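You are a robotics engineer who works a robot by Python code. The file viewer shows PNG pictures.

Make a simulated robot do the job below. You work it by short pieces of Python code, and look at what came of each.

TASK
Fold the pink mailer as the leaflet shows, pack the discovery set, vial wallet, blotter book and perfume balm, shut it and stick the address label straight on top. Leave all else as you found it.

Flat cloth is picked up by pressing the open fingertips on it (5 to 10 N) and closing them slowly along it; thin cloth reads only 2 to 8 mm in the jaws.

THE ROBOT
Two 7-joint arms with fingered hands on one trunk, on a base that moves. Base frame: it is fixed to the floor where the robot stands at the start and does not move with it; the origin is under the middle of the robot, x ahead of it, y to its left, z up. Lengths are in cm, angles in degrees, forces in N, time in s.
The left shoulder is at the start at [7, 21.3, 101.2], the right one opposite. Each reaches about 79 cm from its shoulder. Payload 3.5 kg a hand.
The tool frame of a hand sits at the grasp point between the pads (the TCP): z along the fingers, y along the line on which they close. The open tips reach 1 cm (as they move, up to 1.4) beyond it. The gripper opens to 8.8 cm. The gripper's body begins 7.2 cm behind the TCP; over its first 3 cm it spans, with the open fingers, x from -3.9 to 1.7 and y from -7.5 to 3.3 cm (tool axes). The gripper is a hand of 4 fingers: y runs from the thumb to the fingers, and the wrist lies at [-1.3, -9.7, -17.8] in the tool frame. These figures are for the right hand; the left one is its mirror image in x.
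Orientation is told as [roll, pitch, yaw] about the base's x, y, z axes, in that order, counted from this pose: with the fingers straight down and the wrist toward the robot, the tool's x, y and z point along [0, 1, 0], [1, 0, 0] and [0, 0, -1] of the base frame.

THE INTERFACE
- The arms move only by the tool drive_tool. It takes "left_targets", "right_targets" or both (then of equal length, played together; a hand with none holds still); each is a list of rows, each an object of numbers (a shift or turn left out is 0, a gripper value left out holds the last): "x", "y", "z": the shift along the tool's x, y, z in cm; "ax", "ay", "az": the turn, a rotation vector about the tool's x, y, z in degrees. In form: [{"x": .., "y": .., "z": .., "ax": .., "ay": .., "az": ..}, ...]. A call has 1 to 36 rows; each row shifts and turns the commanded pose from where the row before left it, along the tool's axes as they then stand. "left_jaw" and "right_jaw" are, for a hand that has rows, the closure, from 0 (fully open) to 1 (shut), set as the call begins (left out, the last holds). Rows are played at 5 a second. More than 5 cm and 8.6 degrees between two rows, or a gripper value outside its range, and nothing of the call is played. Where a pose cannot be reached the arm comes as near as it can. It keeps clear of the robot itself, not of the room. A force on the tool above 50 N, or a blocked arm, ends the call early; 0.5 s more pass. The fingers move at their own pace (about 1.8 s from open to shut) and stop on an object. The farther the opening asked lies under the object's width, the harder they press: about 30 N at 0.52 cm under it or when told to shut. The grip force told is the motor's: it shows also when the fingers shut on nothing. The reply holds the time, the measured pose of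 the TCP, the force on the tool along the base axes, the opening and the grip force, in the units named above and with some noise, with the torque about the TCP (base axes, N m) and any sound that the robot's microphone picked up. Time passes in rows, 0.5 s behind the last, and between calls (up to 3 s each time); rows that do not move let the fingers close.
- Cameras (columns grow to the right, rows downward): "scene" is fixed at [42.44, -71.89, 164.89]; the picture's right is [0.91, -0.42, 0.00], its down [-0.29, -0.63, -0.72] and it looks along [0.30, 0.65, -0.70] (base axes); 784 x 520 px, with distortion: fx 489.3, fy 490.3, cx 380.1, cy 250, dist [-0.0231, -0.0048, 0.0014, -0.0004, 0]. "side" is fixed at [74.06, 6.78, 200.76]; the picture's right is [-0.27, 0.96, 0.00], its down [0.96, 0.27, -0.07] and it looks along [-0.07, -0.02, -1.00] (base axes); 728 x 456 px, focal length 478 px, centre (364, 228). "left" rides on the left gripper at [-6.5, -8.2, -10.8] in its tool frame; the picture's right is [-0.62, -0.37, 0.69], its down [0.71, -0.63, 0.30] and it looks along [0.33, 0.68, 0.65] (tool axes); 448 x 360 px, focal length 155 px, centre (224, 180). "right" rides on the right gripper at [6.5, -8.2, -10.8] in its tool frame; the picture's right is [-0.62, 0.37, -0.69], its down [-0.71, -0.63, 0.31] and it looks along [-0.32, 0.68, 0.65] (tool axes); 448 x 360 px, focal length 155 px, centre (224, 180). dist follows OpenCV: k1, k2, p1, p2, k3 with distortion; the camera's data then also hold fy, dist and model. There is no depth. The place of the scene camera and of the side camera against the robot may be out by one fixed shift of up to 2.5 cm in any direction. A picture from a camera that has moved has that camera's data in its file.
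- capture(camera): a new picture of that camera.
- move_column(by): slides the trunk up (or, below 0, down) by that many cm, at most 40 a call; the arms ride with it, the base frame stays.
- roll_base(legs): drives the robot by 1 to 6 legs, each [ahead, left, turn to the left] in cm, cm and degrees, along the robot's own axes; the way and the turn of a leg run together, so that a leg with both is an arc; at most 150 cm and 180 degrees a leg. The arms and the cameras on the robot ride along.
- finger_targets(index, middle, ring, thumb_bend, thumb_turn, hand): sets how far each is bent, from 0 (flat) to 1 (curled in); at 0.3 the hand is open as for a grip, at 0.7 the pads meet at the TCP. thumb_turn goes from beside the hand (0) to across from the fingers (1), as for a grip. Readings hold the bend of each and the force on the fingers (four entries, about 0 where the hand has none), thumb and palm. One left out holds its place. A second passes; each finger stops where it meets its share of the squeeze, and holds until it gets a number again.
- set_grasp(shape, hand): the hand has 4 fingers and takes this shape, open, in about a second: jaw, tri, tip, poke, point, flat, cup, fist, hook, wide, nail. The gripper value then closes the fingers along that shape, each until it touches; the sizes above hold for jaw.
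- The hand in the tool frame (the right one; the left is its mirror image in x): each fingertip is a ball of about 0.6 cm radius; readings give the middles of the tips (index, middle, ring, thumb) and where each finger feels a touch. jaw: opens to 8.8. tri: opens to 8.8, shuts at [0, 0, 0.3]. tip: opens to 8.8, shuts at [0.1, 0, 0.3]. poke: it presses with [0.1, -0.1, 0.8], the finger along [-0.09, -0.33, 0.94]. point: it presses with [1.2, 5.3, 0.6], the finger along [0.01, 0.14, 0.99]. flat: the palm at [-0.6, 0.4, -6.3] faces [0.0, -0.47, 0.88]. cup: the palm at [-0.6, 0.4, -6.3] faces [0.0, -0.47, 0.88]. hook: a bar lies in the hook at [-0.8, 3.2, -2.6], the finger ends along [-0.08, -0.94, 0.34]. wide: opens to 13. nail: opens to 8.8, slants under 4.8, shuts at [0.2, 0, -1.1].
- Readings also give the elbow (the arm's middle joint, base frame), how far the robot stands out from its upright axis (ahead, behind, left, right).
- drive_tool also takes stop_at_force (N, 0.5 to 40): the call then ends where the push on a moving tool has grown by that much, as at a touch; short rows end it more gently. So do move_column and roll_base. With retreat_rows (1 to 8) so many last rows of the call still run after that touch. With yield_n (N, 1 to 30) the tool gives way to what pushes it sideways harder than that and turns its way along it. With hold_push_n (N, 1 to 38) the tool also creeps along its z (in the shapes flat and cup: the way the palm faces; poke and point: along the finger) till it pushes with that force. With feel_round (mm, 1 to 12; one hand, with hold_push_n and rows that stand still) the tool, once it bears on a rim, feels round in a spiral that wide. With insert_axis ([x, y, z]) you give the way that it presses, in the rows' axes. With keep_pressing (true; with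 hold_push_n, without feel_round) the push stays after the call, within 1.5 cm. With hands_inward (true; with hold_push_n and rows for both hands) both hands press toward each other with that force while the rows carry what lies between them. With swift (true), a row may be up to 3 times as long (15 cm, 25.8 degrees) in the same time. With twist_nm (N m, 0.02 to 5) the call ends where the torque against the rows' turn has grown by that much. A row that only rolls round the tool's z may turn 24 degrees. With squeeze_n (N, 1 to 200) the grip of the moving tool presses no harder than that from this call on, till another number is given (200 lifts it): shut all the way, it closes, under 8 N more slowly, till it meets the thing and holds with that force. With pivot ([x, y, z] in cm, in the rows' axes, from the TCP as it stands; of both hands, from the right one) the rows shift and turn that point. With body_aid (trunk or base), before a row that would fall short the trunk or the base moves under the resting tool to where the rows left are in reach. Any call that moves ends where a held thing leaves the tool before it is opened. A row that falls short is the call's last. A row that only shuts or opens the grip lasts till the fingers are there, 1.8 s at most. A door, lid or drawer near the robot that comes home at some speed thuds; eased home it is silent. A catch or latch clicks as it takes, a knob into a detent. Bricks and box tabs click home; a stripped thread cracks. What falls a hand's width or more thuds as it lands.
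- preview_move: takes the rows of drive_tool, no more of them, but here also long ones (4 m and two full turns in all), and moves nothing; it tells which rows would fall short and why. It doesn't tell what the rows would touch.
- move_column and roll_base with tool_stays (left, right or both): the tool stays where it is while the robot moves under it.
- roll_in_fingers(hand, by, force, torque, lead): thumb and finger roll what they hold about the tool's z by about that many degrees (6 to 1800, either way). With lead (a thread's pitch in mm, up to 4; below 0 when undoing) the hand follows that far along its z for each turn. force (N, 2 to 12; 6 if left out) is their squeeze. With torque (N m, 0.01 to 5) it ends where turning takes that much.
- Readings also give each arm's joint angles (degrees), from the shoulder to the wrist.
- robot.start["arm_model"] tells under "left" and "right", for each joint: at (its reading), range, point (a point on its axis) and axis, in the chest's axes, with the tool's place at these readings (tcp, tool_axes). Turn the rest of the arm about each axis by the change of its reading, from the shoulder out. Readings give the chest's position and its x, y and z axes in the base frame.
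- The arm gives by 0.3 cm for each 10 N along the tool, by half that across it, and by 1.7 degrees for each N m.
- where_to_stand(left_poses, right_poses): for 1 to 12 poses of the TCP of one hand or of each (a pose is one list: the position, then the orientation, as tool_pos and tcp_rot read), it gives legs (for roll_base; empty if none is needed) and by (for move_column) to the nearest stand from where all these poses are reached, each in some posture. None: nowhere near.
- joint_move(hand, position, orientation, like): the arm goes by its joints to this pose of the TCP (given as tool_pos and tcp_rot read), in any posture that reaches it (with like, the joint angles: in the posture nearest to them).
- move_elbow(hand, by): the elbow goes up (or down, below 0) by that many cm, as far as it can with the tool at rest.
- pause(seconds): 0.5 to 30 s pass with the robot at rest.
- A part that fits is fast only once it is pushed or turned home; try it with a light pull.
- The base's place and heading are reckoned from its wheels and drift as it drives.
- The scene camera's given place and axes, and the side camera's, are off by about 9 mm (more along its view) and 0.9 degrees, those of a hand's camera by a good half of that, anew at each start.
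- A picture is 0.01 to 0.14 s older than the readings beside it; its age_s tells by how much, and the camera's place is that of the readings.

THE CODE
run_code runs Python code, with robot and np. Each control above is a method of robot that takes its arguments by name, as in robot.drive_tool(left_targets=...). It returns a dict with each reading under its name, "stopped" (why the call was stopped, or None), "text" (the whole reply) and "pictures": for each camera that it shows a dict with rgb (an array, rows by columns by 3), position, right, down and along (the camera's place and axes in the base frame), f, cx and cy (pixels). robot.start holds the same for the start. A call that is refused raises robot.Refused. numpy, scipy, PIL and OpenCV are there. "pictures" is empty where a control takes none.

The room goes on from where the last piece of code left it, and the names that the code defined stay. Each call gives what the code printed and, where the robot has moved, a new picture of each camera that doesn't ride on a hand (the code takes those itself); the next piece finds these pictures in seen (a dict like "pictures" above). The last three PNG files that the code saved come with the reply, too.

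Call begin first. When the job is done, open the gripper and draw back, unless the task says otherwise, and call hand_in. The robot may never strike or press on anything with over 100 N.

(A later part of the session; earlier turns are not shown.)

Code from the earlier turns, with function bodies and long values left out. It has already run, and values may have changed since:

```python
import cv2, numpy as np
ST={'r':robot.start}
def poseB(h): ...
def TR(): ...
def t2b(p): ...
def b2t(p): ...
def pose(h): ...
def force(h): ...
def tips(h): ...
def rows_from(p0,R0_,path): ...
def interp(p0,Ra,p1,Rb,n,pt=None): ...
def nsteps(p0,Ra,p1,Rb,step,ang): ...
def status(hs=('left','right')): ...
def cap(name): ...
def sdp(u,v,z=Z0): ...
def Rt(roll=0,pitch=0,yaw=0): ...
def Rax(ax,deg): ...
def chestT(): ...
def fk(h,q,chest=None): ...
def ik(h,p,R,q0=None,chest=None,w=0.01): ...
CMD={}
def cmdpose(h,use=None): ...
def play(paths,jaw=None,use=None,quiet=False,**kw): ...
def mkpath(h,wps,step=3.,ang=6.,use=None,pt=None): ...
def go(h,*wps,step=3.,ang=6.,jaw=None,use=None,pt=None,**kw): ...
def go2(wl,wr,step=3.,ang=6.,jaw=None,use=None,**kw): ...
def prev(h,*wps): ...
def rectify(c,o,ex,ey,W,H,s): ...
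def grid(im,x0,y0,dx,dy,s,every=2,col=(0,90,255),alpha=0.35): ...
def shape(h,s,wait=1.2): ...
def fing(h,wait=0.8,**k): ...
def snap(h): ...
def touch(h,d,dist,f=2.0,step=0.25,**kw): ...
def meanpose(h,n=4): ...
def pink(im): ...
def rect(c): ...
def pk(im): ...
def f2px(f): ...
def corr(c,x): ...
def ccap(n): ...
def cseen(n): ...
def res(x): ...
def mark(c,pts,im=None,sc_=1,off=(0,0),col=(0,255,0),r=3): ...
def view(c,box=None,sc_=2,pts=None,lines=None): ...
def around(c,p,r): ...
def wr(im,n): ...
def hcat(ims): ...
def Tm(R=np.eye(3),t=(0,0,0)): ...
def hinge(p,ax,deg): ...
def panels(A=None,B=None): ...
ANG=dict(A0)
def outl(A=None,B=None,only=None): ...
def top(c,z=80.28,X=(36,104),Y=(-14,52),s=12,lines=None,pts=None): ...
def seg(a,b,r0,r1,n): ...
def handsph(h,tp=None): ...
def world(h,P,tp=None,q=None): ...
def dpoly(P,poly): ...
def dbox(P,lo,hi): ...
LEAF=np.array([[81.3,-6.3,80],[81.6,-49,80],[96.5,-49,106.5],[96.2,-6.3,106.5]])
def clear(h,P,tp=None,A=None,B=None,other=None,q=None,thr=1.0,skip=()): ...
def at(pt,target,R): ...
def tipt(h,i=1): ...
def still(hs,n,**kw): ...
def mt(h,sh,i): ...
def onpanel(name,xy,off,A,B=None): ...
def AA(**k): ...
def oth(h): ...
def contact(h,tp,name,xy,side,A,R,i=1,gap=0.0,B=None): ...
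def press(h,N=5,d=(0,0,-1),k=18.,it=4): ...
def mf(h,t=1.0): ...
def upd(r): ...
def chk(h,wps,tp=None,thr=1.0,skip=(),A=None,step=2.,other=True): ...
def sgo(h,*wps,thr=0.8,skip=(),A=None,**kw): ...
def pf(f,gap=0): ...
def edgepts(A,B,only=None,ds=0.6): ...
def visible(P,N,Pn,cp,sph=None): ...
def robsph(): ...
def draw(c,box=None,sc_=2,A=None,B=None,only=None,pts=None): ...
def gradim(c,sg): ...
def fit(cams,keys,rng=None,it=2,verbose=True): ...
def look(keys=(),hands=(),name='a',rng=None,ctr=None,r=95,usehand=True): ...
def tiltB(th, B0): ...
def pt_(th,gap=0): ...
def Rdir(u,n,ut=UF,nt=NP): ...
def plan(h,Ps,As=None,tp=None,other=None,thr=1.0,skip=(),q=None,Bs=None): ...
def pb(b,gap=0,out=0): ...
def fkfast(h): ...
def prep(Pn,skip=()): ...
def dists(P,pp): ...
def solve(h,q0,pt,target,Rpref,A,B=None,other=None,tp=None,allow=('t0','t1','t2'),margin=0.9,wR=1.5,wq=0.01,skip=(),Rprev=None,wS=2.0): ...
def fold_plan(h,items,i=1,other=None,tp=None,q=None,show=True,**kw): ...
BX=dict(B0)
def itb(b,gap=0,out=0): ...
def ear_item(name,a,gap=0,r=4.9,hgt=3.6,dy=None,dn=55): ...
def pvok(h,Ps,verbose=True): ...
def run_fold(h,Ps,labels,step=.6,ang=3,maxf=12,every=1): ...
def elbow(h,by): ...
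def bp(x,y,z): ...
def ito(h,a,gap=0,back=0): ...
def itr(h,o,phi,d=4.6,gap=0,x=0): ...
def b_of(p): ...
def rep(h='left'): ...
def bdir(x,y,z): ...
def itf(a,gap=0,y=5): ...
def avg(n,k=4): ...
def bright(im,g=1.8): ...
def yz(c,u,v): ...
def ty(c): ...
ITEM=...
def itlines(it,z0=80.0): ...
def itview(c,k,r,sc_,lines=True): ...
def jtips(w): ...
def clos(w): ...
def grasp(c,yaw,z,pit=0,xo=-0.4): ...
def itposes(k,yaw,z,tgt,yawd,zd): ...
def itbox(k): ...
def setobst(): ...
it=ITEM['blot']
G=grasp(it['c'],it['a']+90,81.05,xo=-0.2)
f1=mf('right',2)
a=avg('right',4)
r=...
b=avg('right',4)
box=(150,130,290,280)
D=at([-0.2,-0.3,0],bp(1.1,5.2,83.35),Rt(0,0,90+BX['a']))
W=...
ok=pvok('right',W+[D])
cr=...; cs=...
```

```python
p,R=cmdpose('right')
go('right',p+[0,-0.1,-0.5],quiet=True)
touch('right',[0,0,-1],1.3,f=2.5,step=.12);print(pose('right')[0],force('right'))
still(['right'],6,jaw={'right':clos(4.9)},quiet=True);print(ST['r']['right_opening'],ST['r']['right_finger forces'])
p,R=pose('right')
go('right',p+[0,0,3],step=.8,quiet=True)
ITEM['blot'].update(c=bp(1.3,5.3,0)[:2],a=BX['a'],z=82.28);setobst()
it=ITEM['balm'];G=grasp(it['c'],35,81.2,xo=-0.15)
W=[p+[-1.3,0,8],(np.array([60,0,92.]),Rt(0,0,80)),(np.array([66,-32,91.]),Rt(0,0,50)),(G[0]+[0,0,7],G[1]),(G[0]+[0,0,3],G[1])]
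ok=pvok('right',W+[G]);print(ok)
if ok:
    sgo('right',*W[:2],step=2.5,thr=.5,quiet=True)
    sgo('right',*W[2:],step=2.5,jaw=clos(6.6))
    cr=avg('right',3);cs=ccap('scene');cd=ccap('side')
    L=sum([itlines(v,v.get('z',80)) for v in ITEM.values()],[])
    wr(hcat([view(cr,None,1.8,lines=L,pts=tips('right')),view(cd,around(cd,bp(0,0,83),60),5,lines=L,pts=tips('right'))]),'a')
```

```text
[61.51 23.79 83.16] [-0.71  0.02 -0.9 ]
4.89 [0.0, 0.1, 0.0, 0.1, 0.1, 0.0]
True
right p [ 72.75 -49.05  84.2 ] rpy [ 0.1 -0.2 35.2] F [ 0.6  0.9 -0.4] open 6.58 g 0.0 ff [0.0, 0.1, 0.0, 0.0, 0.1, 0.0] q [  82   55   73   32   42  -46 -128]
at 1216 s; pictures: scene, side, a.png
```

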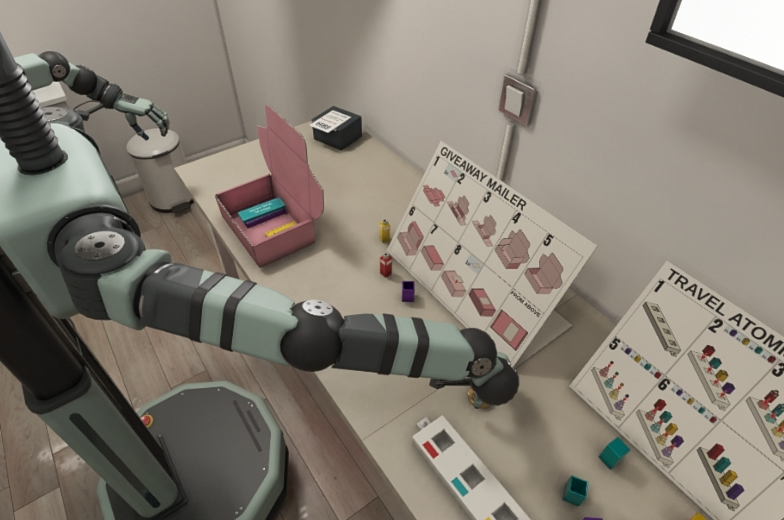

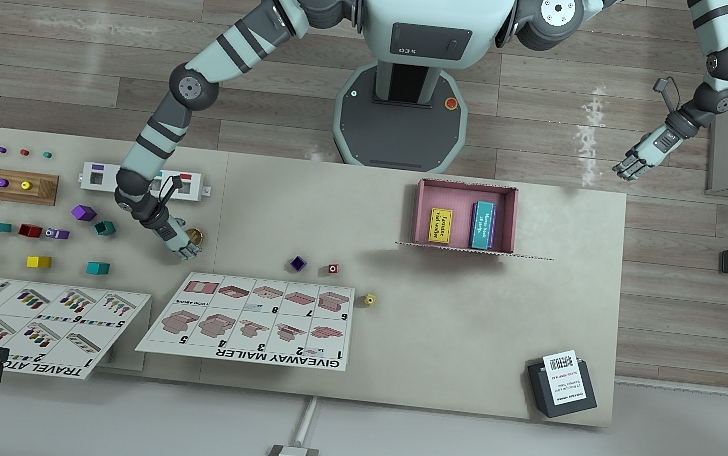

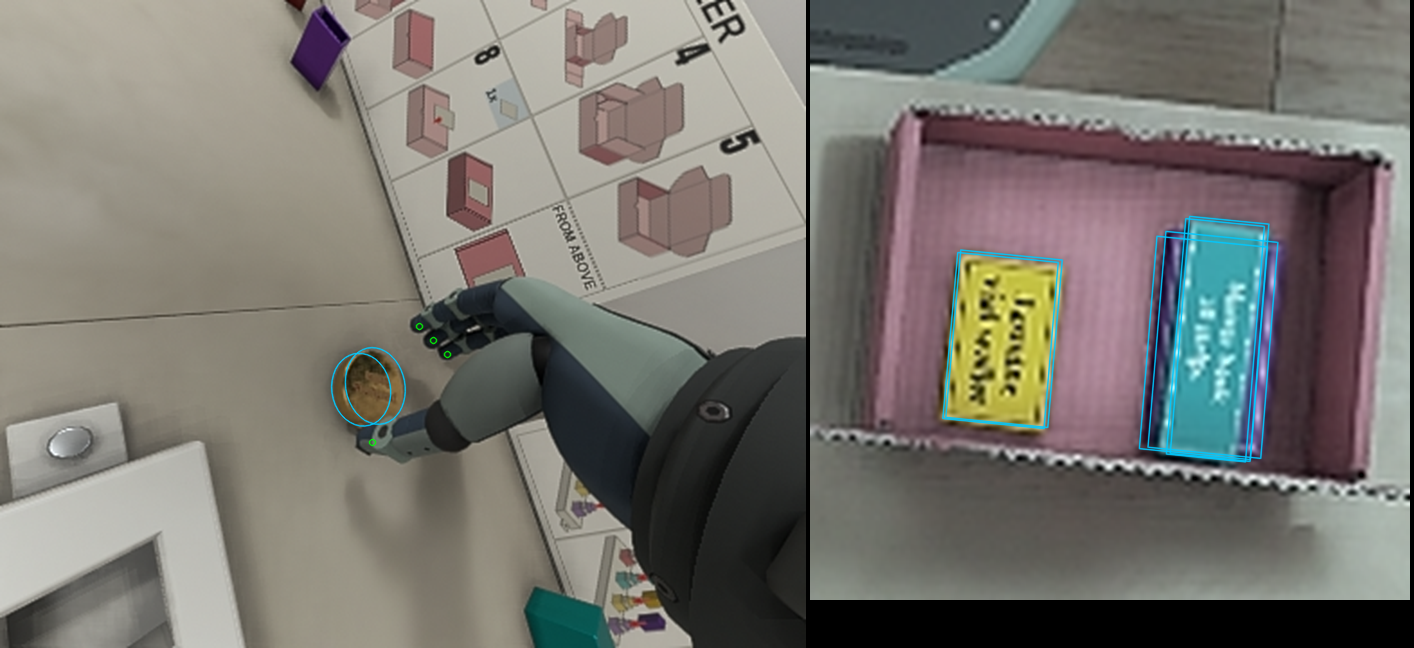

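```python
go('right',G[0]+[0.05,-0.1,0.0],step=.5,quiet=True)
print(force('right'),tips('right')[:,2],ST['r']['right_finger forces'])
still(['right'],10,jaw={'right':1.0},squeeze_n=9,quiet=True)
r=ST['r'];print(r['right_opening'],r['right_grasp_force'],r['right_finger forces'],tips('right')[:,2],force('right'))
go('right',pose('right')[0]+[0,0,3],step=.6,quiet=True)
f1=mf('right',2);print('weight',f1);status(['right'])
cr=avg('right',3)
wr(hcat([view(cr,None,1.8,lines=itlines(it,83),pts=tips('right')),bright(view(cr,(170,150,280,270),5),1.4)]),'a')
```

```text
[-0.05  0.31 -0.4 ] [80.83 81.   81.16 81.08] [0.0, 0.0, 0.0, 0.0, 0.0, 0.0]
4.05 9.3 [4.7, 3.9, 0.5, 0.0, 8.6, 0.0] [80.92 80.87 81.21 80.99] [0. 0. 0.]
weight [-0.12  0.03 -0.21]
right p [ 72.99 -49.25  84.09] rpy [ 0.1 -0.2 35.2] F [ 0.9  0.3 -0.6] open 4.01 g 8.9 ff [4.6, 3.7, 0.5, 0.0, 8.7, 0.0] q [  82   54   70   31   40  -47 -127]
at 1224 s; pictures: scene, side, a.png
```

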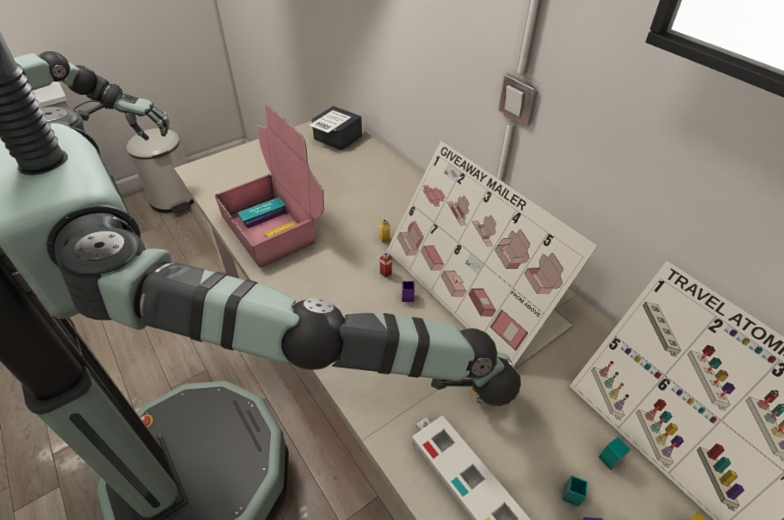

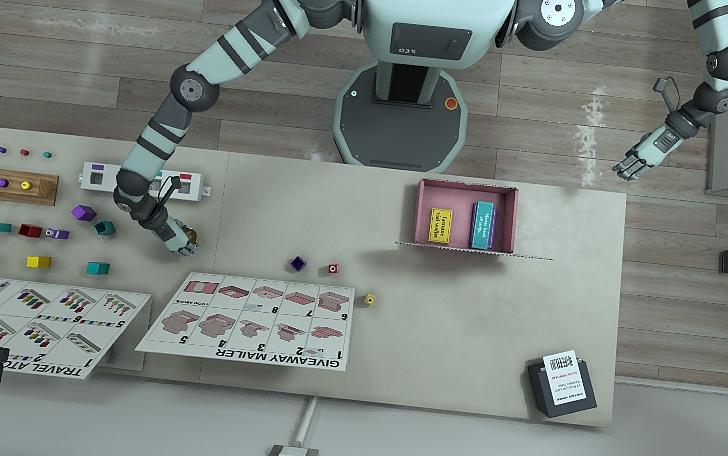

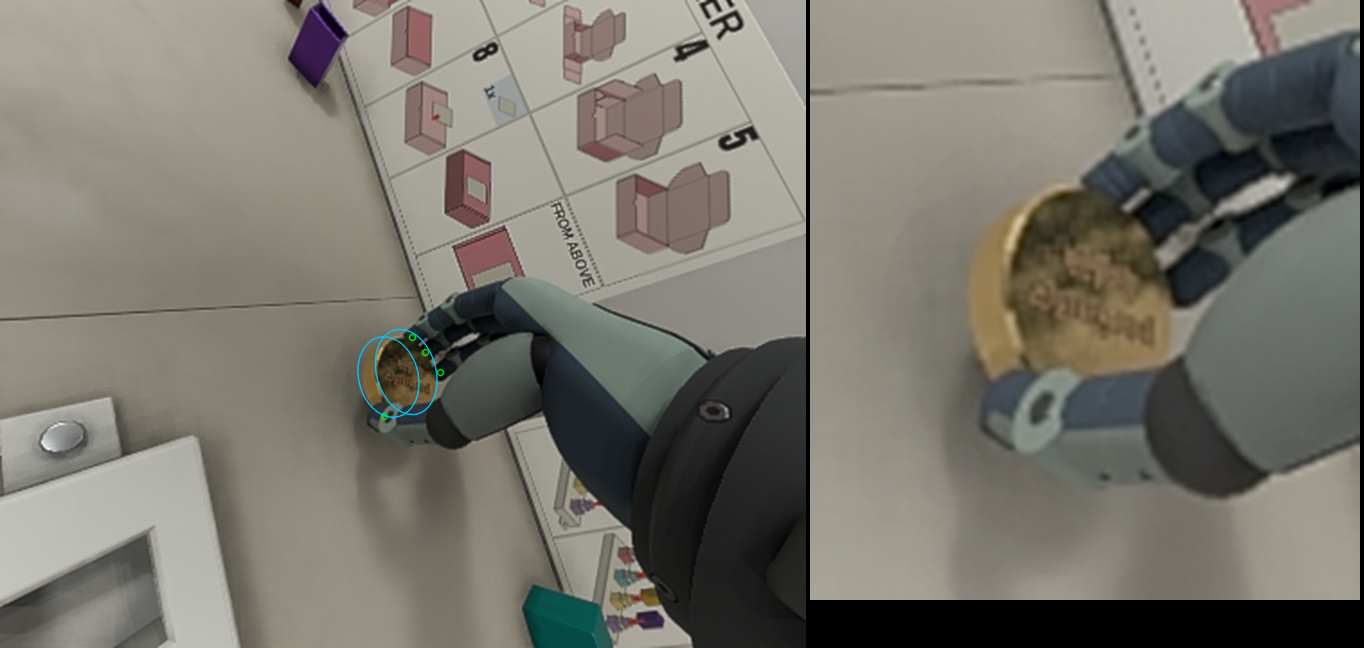

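```python
D=at([-0.15,-0.15,0],bp(2.1,-5.2,82.5),Rt(0,0,85))
W=[(np.array([67,-38,86.]),Rt(0,0,45)),(np.array([61,-8,90.5]),Rt(0,0,78)),(np.array([60.8,4,91.]),D[1]),(D[0]*[1,1,0]+[-1.2,0,91],D[1]),(D[0]+[-0.3,0,3.5],D[1]),(D[0]+[0,0,0.9],D[1])]
ok=pvok('right',W+[D]);print(ok)
if ok:
    sgo('right',*W[:4],step=2.0,ang=5,quiet=True);sgo('right',*W[4:],step=1.0,thr=.5)
    touch('right',[0,0,-1],1.3,f=2.5,step=.12);print(pose('right')[0],force('right'))
    cr=avg('right',3);cd=ccap('side')
    wr(hcat([draw(cr,None,1.8,pts=tips('right')),view(cd,around(cd,bp(0,0,83),60),5,pts=tips('right'))]),'a')
```

```text
True
right p [62.68 13.44 83.17] rpy [-0.1 -0.1 84.7] F [ 0.  -0.5 -0.3] open 4.01 g 9.1 ff [4.6, 3.7, 0.5, 0.0, 8.5, 0.0] q [  79   11   82   85   43    1 -105]
STOPPED: stopped in row 8 (right hand): the force on the tool changed by as much as was asked; the commanded pose now l
[62.81 13.37 82.43] [-0.63 -0.09  0.2 ]
at 1236 s; pictures: scene, side, a.png
```

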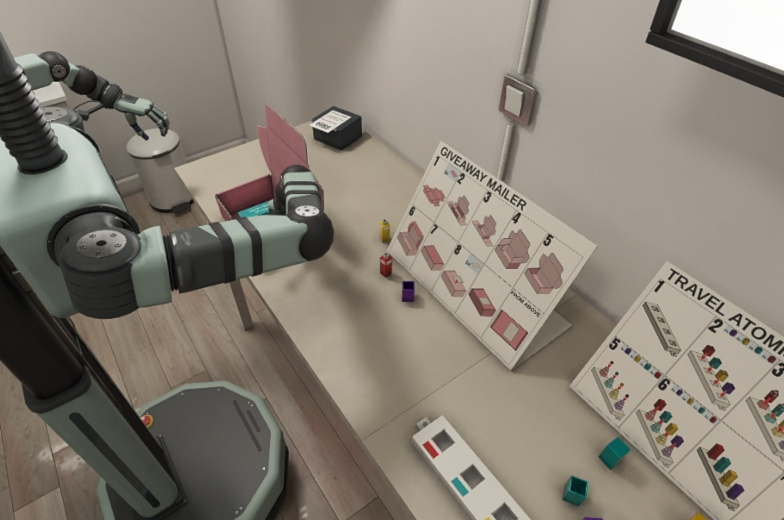

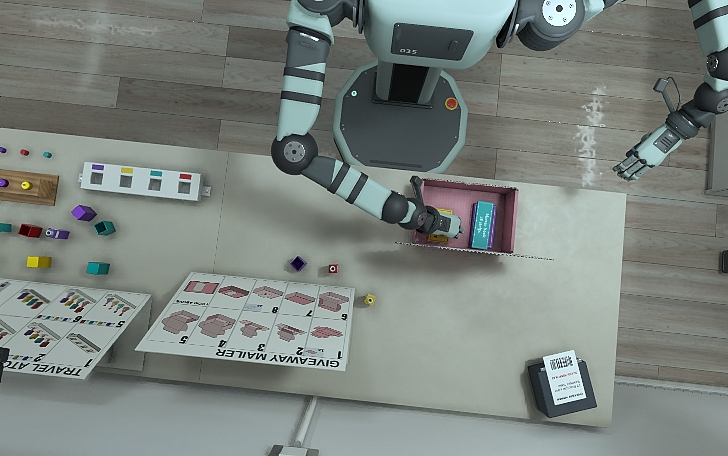

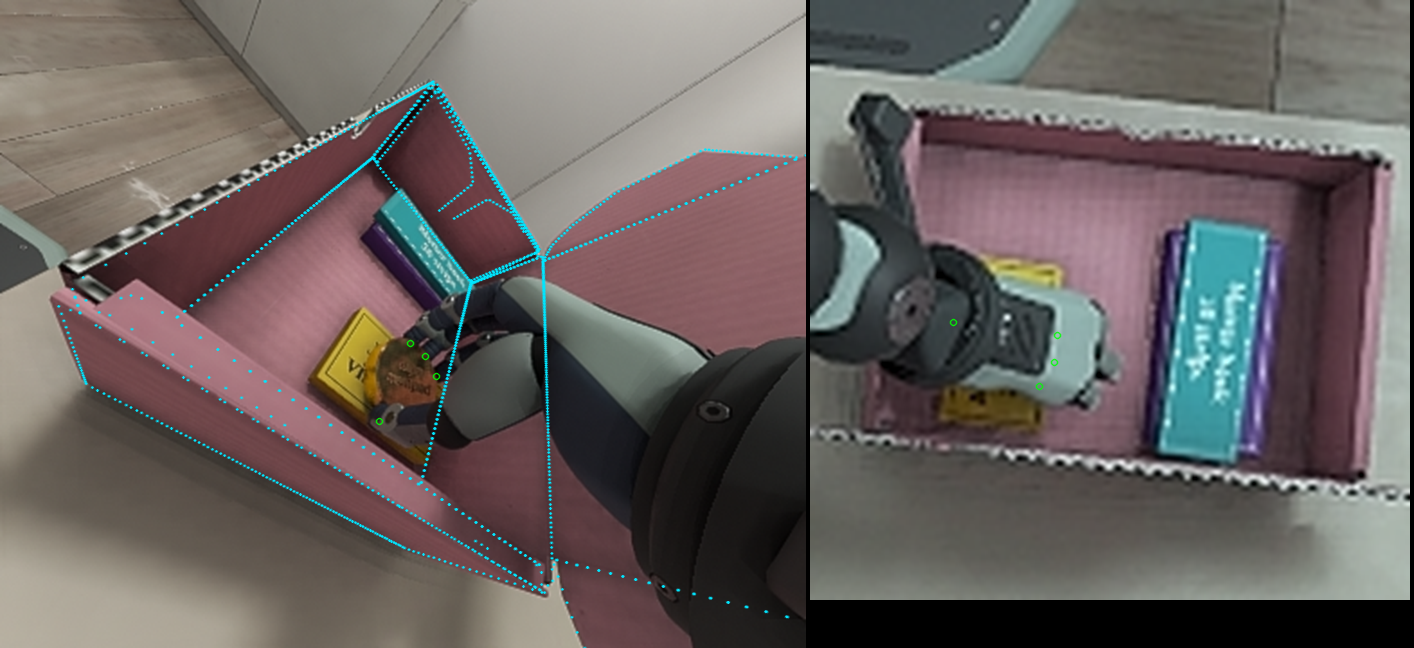

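```python
still(['right'],6,jaw={'right':clos(5.6)},quiet=True);print(ST['r']['right_opening'],ST['r']['right_finger forces'])
p,R=pose('right')
go('right',p+[0,0.2,3],step=.8,quiet=True)
ITEM['balm'].update(c=bp(2.1,-5.2,0)[:2],z=81.38);setobst()
W=[p+[-1.3,0.5,9],(np.array([61,-5,93.]),Rt(0,-5,70)),(np.array([72,-36,91.]),Rt(0,-25,20))]
print(pvok('right',W));sgo('right',*W,step=2.5,thr=.5)
cr=avg('right',8);cd=avg('side');cs=avg('scene',8)
o=LEAF[3];ex=LEAF[2]-LEAF[3];ex/=np.linalg.norm(ex);ey=LEAF[0]-LEAF[3];ey/=np.linalg.norm(ey)
wr(bright(rectify(cr,o+ey*14,ex,ey,44,18,30),1.2),'a');wr(bright(rectify(cs,o+ey*14,ex,ey,44,18,30),1.2),'b')
wr(hcat([view(cr,None,1.6),view(cd,around(cd,bp(0,0,83),60),5)]),'c')
```

```text
5.62 [0.0, 0.0, 0.1, 0.0, 0.1, 0.1]
True
right p [ 72.08 -35.76  91.14] rpy [ -0.2 -24.9  20.4] F [-0.8  1.8 -0.2] open 5.63 g 0.0 ff [0.0, 0.0, 0.0, 0.0, 0.1, 0.1] q [ 78  85  80 101   7  -2 -97]
at 1246 s; pictures: scene, side, a.png, b.png, c.png
```

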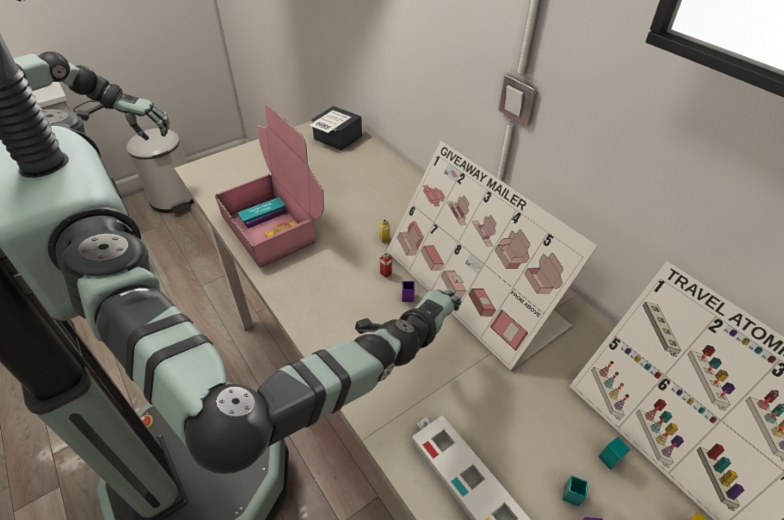

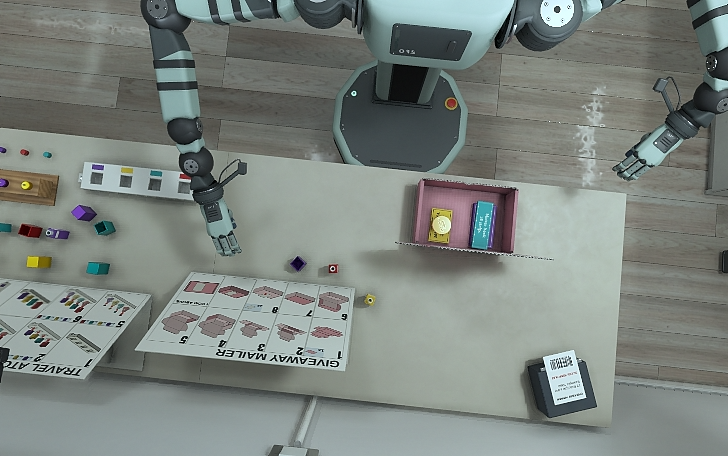

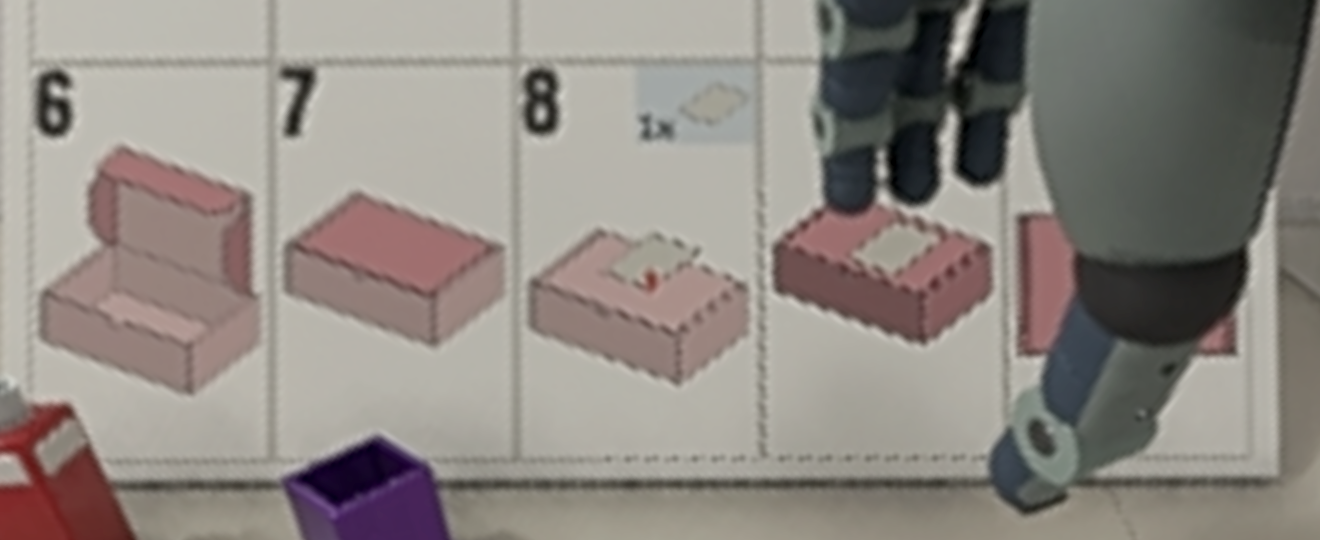

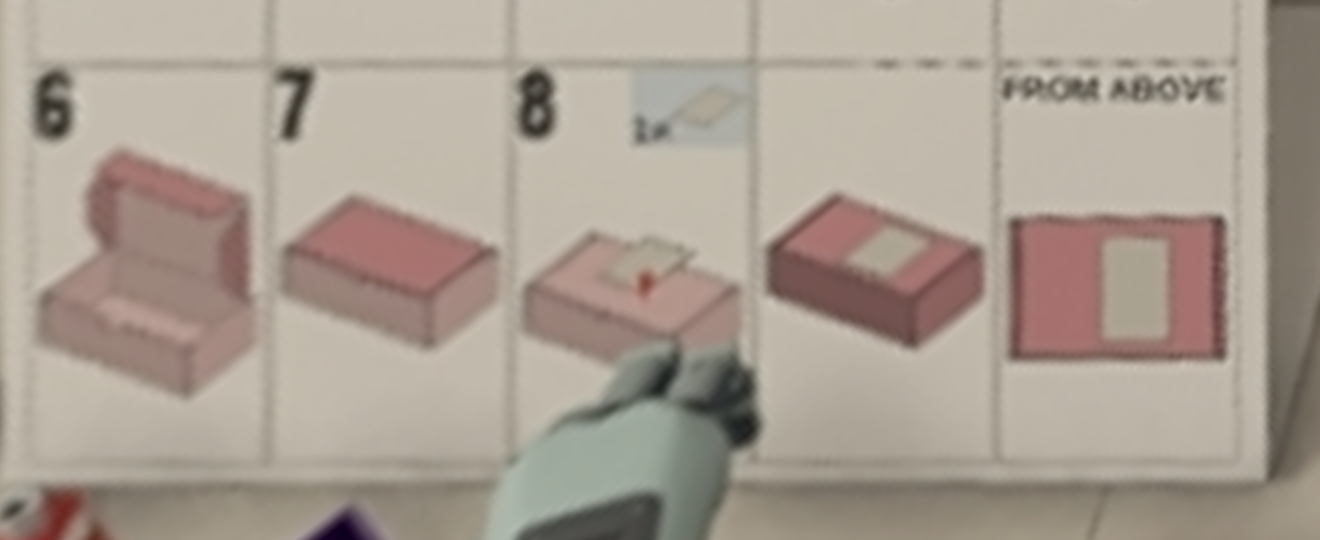

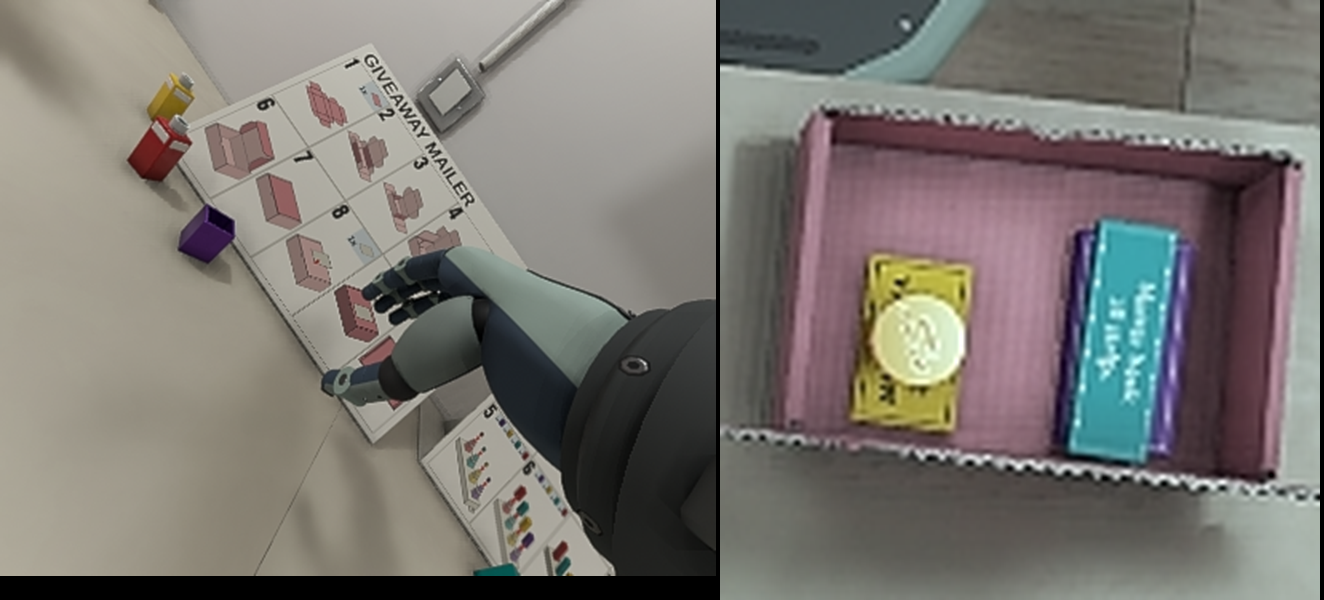

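```python
W=[(np.array([62,-30,97.]),Rt(0,-10,35))]
print(pvok('right',W));sgo('right',*W,quiet=True)
r=upd(robot.move_column(by=3));CMD.clear()
r=upd(robot.roll_base(legs=[[-1.0,15.5,0]]));CMD.clear()
print(chestT());status()
cc=[avg('side'),avg('scene'),avg('left'),avg('right')]
B0=dict(BX)
fit(cc[:2],['a','y','x','f','b','lid'],{'x':.6,'y':.6,'a':2,'f':3,'b':3,'lid':3},it=2);B1=dict(BX)
fit(cc[2:],['y','x'],{'x':.8,'y':.8},it=2);B2=dict(BX);BX.update(B1)
wr(hcat([draw(c,None,1.6) for c in cc[2:]]),'ah')
```

```text
True
(array([ 17.56,  18.53, 119.68]), array([[ 1.,  0.,  0.],
       [-0.,  1.,  0.],
       [-0., -0.,  1.]]))
left p [ 45.25  65.47 101.07] rpy [ -0.3 -14.7 -34.7] F [-0.5 -0.8  0.1] open 3.93 g 0.1 ff [0.0, 0.0, 0.1, 0.0, 0.0, 0.1] q [  79  128   96  114   42  -40 -120]
right p [ 60.89 -14.3  100.19] rpy [ -0.1 -10.1  35. ] F [ 0.1  0.6 -0.2] open 5.63 g 0.1 ff [0.1, 0.0, 0.0, 0.0, 0.0, 0.0] q [ 94  93  90 121  46  -6 -94]
BX {'x': 60.7, 'y': 18.54, 'a': 0.4} {'f': 88.2, 'b': 84.9, 'efl': 90, 'efr': 90.0, 'ebl': 90, 'ebr': 90, 'ol': 90, 'sl': 90, 'il': 90, 'orr': 90, 'sr': 90, 'ir': 90, 'lid': 2.9}
BX {'x': 60.54, 'y': 18.57, 'a': 0.4} {'f': 88.2, 'b': 84.9, 'efl': 90, 'efr': 90.0, 'ebl': 90, 'ebr': 90, 'ol': 90, 'sl': 90, 'il': 90, 'orr': 90, 'sr': 90, 'ir': 90, 'lid': 2.9}
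at 1250 s; pictures: scene, side, ah.png
```

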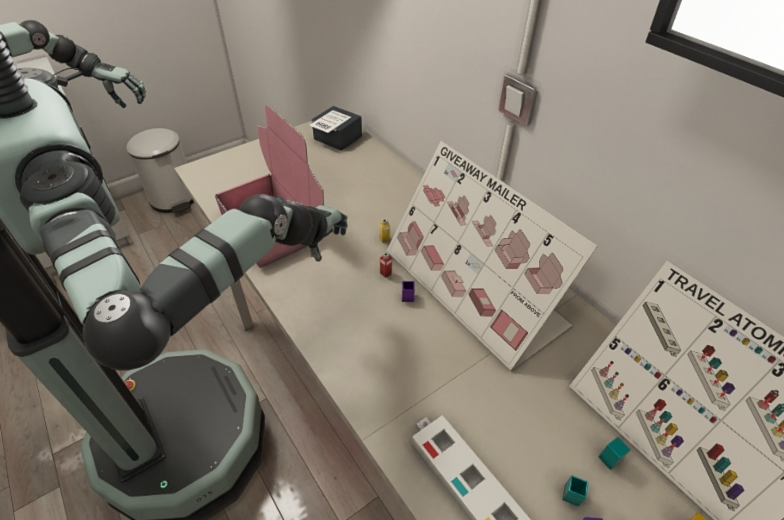

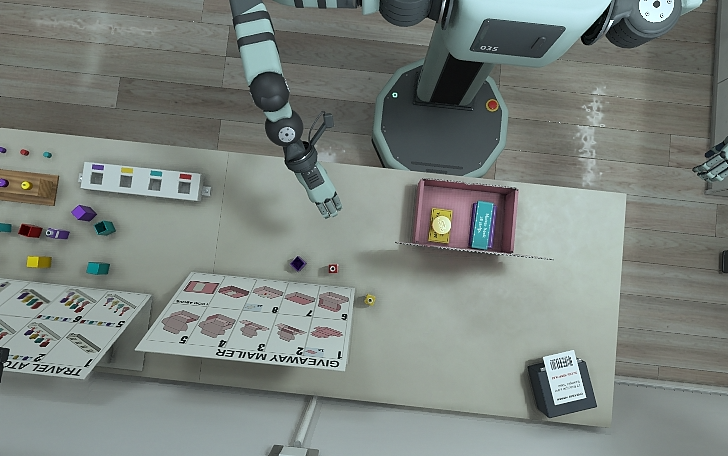

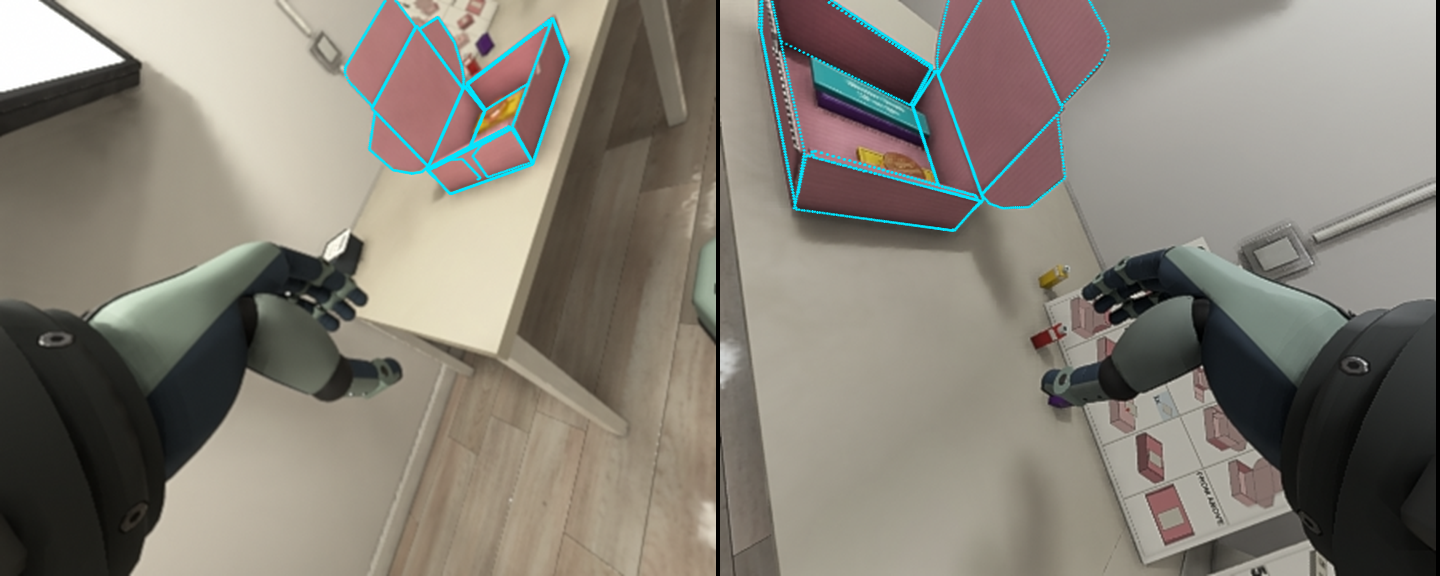

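```python
BX.update(x=60.62,y=18.55)
def Rzy(z,y):
    z=np.array(z,float);z/=np.linalg.norm(z);y=np.array(y,float);y=y-z*(y@z);y/=np.linalg.norm(y);return np.c_[np.cross(y,z),y,z]
LID0=ANG['lid']
def itd(h,th,gap=0,r=5.0,u=7.8,lam=None,psi=None,dn=15):
    s=1 if h=='left' else -1;k='dl' if s>0 else 'dr'
    if lam is None: lam=np.interp(th,[0,15,35,45,60,75,90,105,122],[0,12,19,15,7,3,1,-2,-5])
    A={k:th,'lid':LID0+lam}
    tg=onpanel(k,(15.0+u,s*(10.7+r)),-0.76-gap,A)
    if psi is None: psi=np.interp(th,[0,35,90,125],[8,5,8,15])   # fingers inward, turned toward the far side
    z=bdir(np.sin(np.radians(psi))*np.cos(np.radians(dn)),-s*np.cos(np.radians(psi))*np.cos(np.radians(dn)),-np.sin(np.radians(dn)))
    return tg,Rzy(z,bdir(1,0,0)),AA(**A)
PH=fold_plan('right',[(bp(-2.0,0.0,80.9),Rt(0,-15,62),AA(lid=LID0+26))],i=0,allow=('t0',),tp='poke',wR=6)
qh=ik('right',*PH[0])[0];oR=world('right',PH[0],'poke',qh)
ths=[0,8,15,25,35,45,60,75,90,100,110,118,124]
its=[itd('left',0,gap=1.6,r=9),itd('left',0,gap=1.6)]+[itd('left',t) for t in ths]
PL=fold_plan('left',its,i=1,tp='jaw',other=oR,wR=4,wS=1,margin=.8)
```

```text
0 [58.6 18.5 80.9] rpy [  0 -15  62] q [  60   41   81  110   12   20 -113] e0.0 base[t0 0.0] table[t0 0.3]
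0 [71.4 38.3 95.2] rpy [-75  -2   8] q [ 46  75  98 109 -15 -11 -35] e0.0 
1 [71.5 34.3 95.2] rpy [-75  -2   8] q [ 46  70  97 112 -14  -4 -37] e0.0 
2 [69.9 34.3 95.2] rpy [-78   5  -4] q [ 51  72  98 105  -3 -22 -29] e0.1 dl[t0 -0.2 t2 -0.2 t1 -0.1]
3 [68.3 34.4 95.3] rpy [-76   0   0] q [ 48  75  97 112 -10 -14 -36] e0.0 dl[t2 -0.1 t0 -0.1 t1 -0.0]
4 [66.9 34.3 95.1] rpy [-74  -4   4] q [ 44  76  95 117 -17  -8 -42] e0.0 dl[t2 -0.1 t1 0.0 t0 0.0]
5 [65.6 34.1 94.7] rpy [-75  -2   5] q [ 42  77  94 120 -19  -6 -42] e0.0 dl[t2 -0.0 t1 0.0 t0 0.1]
6 [64.4 33.8 94.3] rpy [-75  -1   5] q [ 41  78  93 122 -20  -5 -43] e0.0 dl[t2 0.0 t1 0.0 t0 0.2]
7 [64.2 33.3 94.4] rpy [-75  -1   6] q [ 40  78  93 123 -21  -4 -44] e0.0 dl[t0 0.0 t1 0.0 t2 0.2]
8 [64.2 32.4 94.9] rpy [-78   0   7] q [ 40  76  93 124 -22  -2 -41] e0.0 dl[t0 -0.1 t1 0.0 t2 0.4]
9 [64.1 31.3 95.2] rpy [-79   0   7] q [ 39  74  93 125 -24   0 -43] e0.0 dl[t0 -0.1 t1 0.0]
10 [64.  30.  95.4] rpy [-80  -1   8] q [ 38  72  93 126 -26   2 -45] e0.0 dl[t0 -0.1 t1 0.0]
11 [64.2 29.2 95.5] rpy [-79  -2   9] q [ 37  70  92 126 -28   5 -49] e0.0 dl[t0 -0.1 t1 0.0]
12 [64.6 28.3 95.7] rpy [-78  -3  11] q [ 37  67  93 127 -30  10 -52] e0.0 dl[t0 -0.1 t1 0.0]
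13 [65.  27.6 95.8] rpy [-77  -4  13] q [ 37  65  93 128 -31  13 -54] e0.0 dl[t0 -0.1 t1 0.0]
14 [65.3 27.1 95.8] rpy [-77  -4  14] q [ 37  64  93 128 -31  17 -56] e0.0 dl[t0 -0.0 t1 0.0]
at 1250 s; pictures: none, as the robot has not moved
```

```python
p,R=PH[0]
shape('right','poke',2.0)
W=[(np.array([57,5,96.]),R),(p+[0,0,12],R),(p+[0,0,0.8],R)]
ok=pvok('right',W);print(ok)
sgo('right',*W,thr=0.5,skip=('base','table'),step=2.2)
touch('right',[0,0,-1],1.6,f=3,step=.2);CMD['right']=pose('right');press('right',13)
print(b_of(tips('right')[0]))
W=[(np.array([58,54,97.]),Rt(-40,-5,-15)),(PL[0][0]+[0,5,0],PL[0][1]),PL[0],PL[1]]
ok=pvok('left',W+PL[2:]);print(ok)
if ok:
    sgo('left',*W[:3],jaw=0.0,step=2.5,quiet=True);sgo('left',W[3],step=1.2)
cs=look(['x','y','a'],['left','right'],name='a',rng={'x':.5,'y':.5,'a':1.5},ctr=bp(3,4,90))
```

```text
True
right p [58.85 18.32 81.77] rpy [ -0.3 -14.7  62.3] F [-0.8  0.1 -0.4] open 0.02 g 0.1 ff [0.1, 0.0, 0.0, 0.1, 0.0, 0.1] q [  66   41   74  111   10   20 -110]
STOPPED: stopped in row 7 (right hand): the force on the tool changed by as much as was asked; the commanded pose now l
right press 12.5
[-1.89  0.03  0.72]
True
  near [66.49 33.66 95.96] dl[t0 0.6]
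Traceback (most recent call last):
  File "code139", line 11, in <module>
    sgo('left',*W[:3],jaw=0.0,step=2.5,quiet=True);sgo('left',W[3],step=1.2)
                                                   ~~~^^^^^^^^^^^^^^^^^^^^^^
Exception: path not clear
at 1268 s; pictures: scene, side
```

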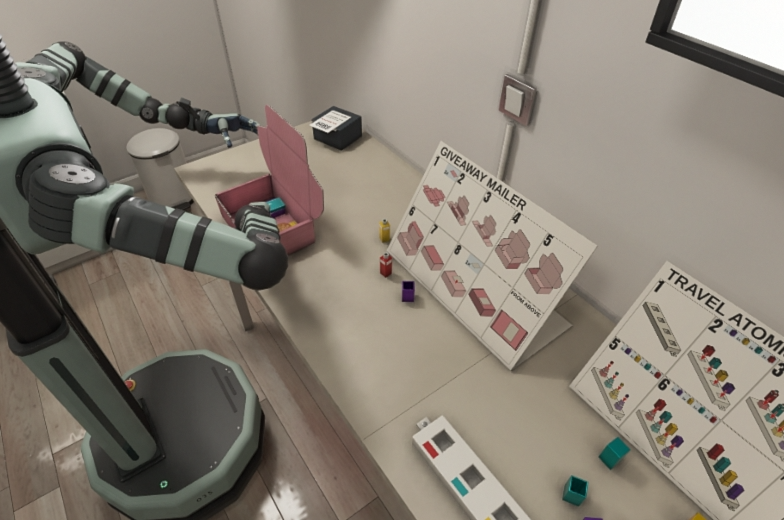

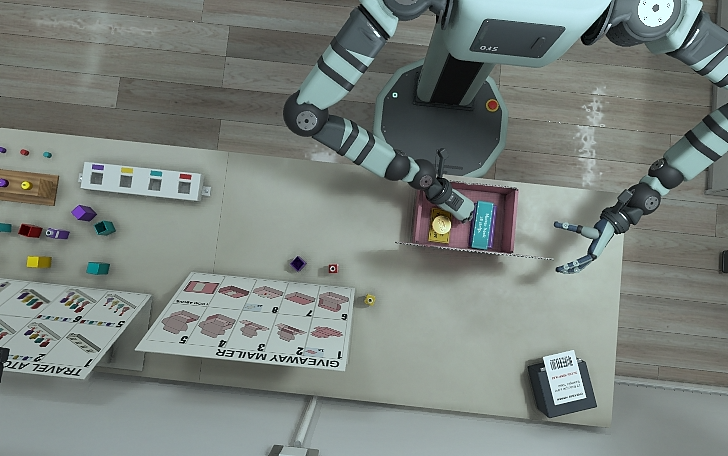

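```python
upd(robot.pause(seconds=1.5));print(ST['r']['left_fingertips'])
sgo('left',PL[1],step=1.2)
cs=look(['x','y','a'],['left','right'],name='a',rng={'x':.5,'y':.5,'a':1.5},ctr=bp(3,4,90))
print(force('right'),b_of(tips('right')[0]))
```

```text
[[-0.6, 4.96, 0.19], [0.91, 4.98, 0.32], [2.3, 5.01, 0.04], [0.01, -4.96, 0.1]]
  near [66.49 33.66 95.96] dl[t0 0.6]
Traceback (most recent call last):
  File "code140", line 2, in <module>
    sgo('left',PL[1],step=1.2)
    ~~~^^^^^^^^^^^^^^^^^^^^^^^
Exception: path not clear
at 1271 s; pictures: scene, side
```

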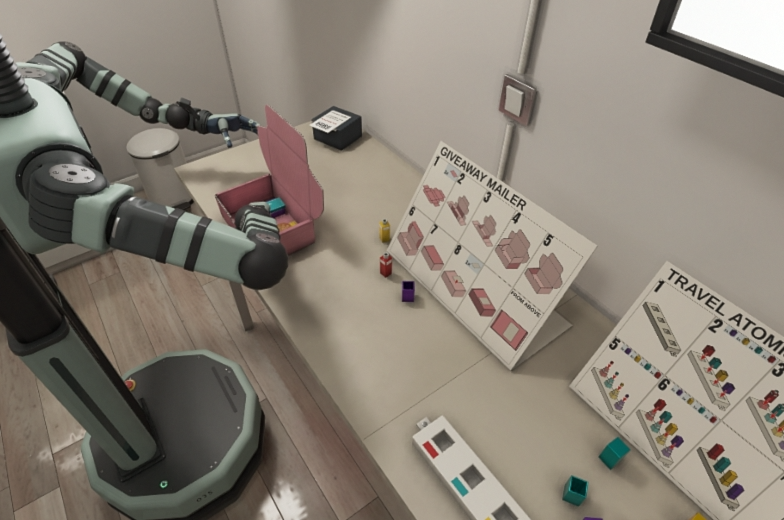

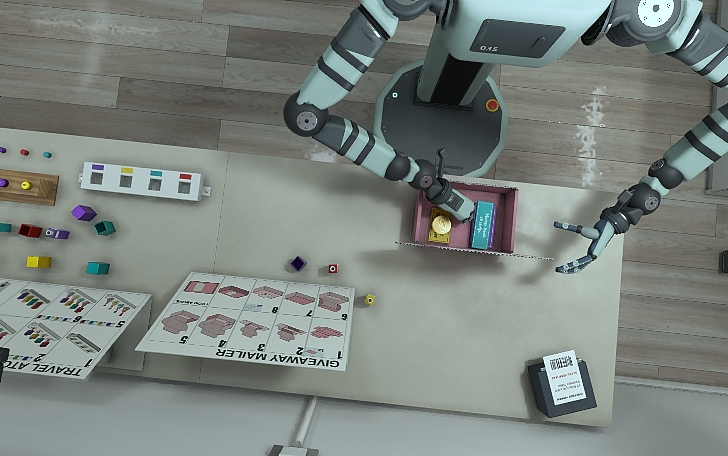

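```python
sgo('left',PL[1],step=1.2,thr=.3,quiet=True)
press('right',13)
ok=run_fold('left',PL[2:7],ths[:5],maxf=9)
ANG.update(dl=35,lid=LID0+19)
cs=look(['lid','dl','lid','b'],['left','right'],name='a',rng={'lid':14,'dl':20,'b':4},ctr=bp(3,4,90))
print(force('right'),b_of(tips('right')[0]))
```

```text
right press 10.8
0 [-0.3  0.1 -0. ] [0.0, 0.1, 0.1, 0.0, 0.1, 0.0] other 11.2
8 [1.  0.3 0.3] [1.2, 0.0, 0.0, 0.0, 0.0, 0.0] other 10.5
15 [1.5 0.8 0.4] [1.8, 0.0, 0.0, 0.1, 0.1, 0.0] other 10.4
25 [1.9 0.9 0.4] [2.0, 0.0, 0.1, 0.1, 0.1, 0.0] other 10.8
35 [1.8 1.4 1.1] [2.9, 0.0, 0.0, 0.1, 0.1, 0.0] other 9.3
BX {'x': 60.62, 'y': 18.55, 'a': 0.4} {'f': 88.2, 'b': 85.6, 'efl': 90, 'efr': 90.0, 'ebl': 90, 'ebr': 90, 'ol': 90, 'sl': 90, 'il': 90, 'orr': 90, 'sr': 90, 'ir': 90, 'lid': 24.2, 'dl': 33.7}
Traceback (most recent call last):
  File "code141", line 5, in <module>
    cs=look(['lid','dl','lid','b'],['left','right'],name='a',rng={'lid':14,'dl':20,'b':4},ctr=bp(3,4,90))
ValueError: The truth value of an array with more than one element is ambiguous. Use a.any() or a.all()
at 1285 s; pictures: scene, side
```

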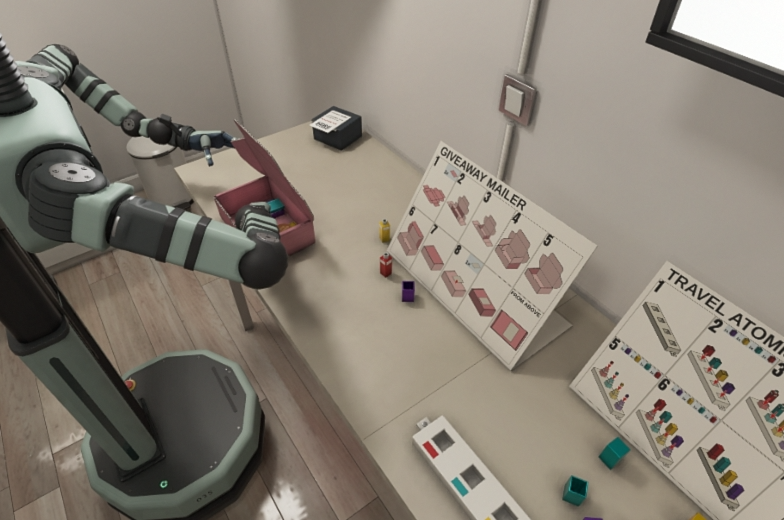

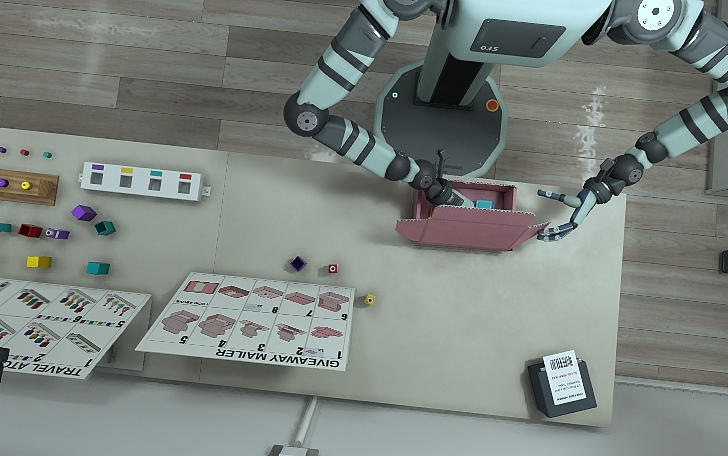

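```python
ok=run_fold('left',PL[7:12],ths[5:10],maxf=9)
ANG.update(dl=100,lid=LID0-1,b=85)
cs=look(['lid','dl','lid','b','x','y','a'],['left','right'],name='a',rng={'lid':12,'dl':14,'b':3,'x':.5,'y':.5,'a':2},ctr=list(bp(3,4,90)))
print(force('right'),b_of(tips('right')[0]))
```

```text
45 [ 1.2  0.8 -1.2] [2.7, 0.0, 0.1, 0.1, 0.1, 0.0] other 11.2
60 [ 0.3  1.4 -2.3] [2.8, 0.1, 0.0, 0.0, 0.1, 0.1] other 10.9
75 [-0.9  1.9 -1.6] [2.3, 0.0, 0.0, 0.1, 0.0, 0.0] other 11.4
90 [-0.9  0.9 -1.8] [2.4, 0.0, 0.1, 0.0, 0.0, 0.0] other 10.2
100 [-0.8  1.6 -1.6] [2.5, 0.0, 0.0, 0.0, 0.0, 0.1] other 10.7
BX {'x': 60.45, 'y': 18.27, 'a': 0.87} {'f': 88.2, 'b': 87.2, 'efl': 90, 'efr': 90.0, 'ebl': 90, 'ebr': 90, 'ol': 90, 'sl': 90, 'il': 90, 'orr': 90, 'sr': 90, 'ir': 90, 'lid': 7.1, 'dl': 99.5}
[-2.3  -0.41 10.4 ] [-2.4  -0.46  0.79]
at 1296 s; pictures: scene, side, a.png, ah.png
```

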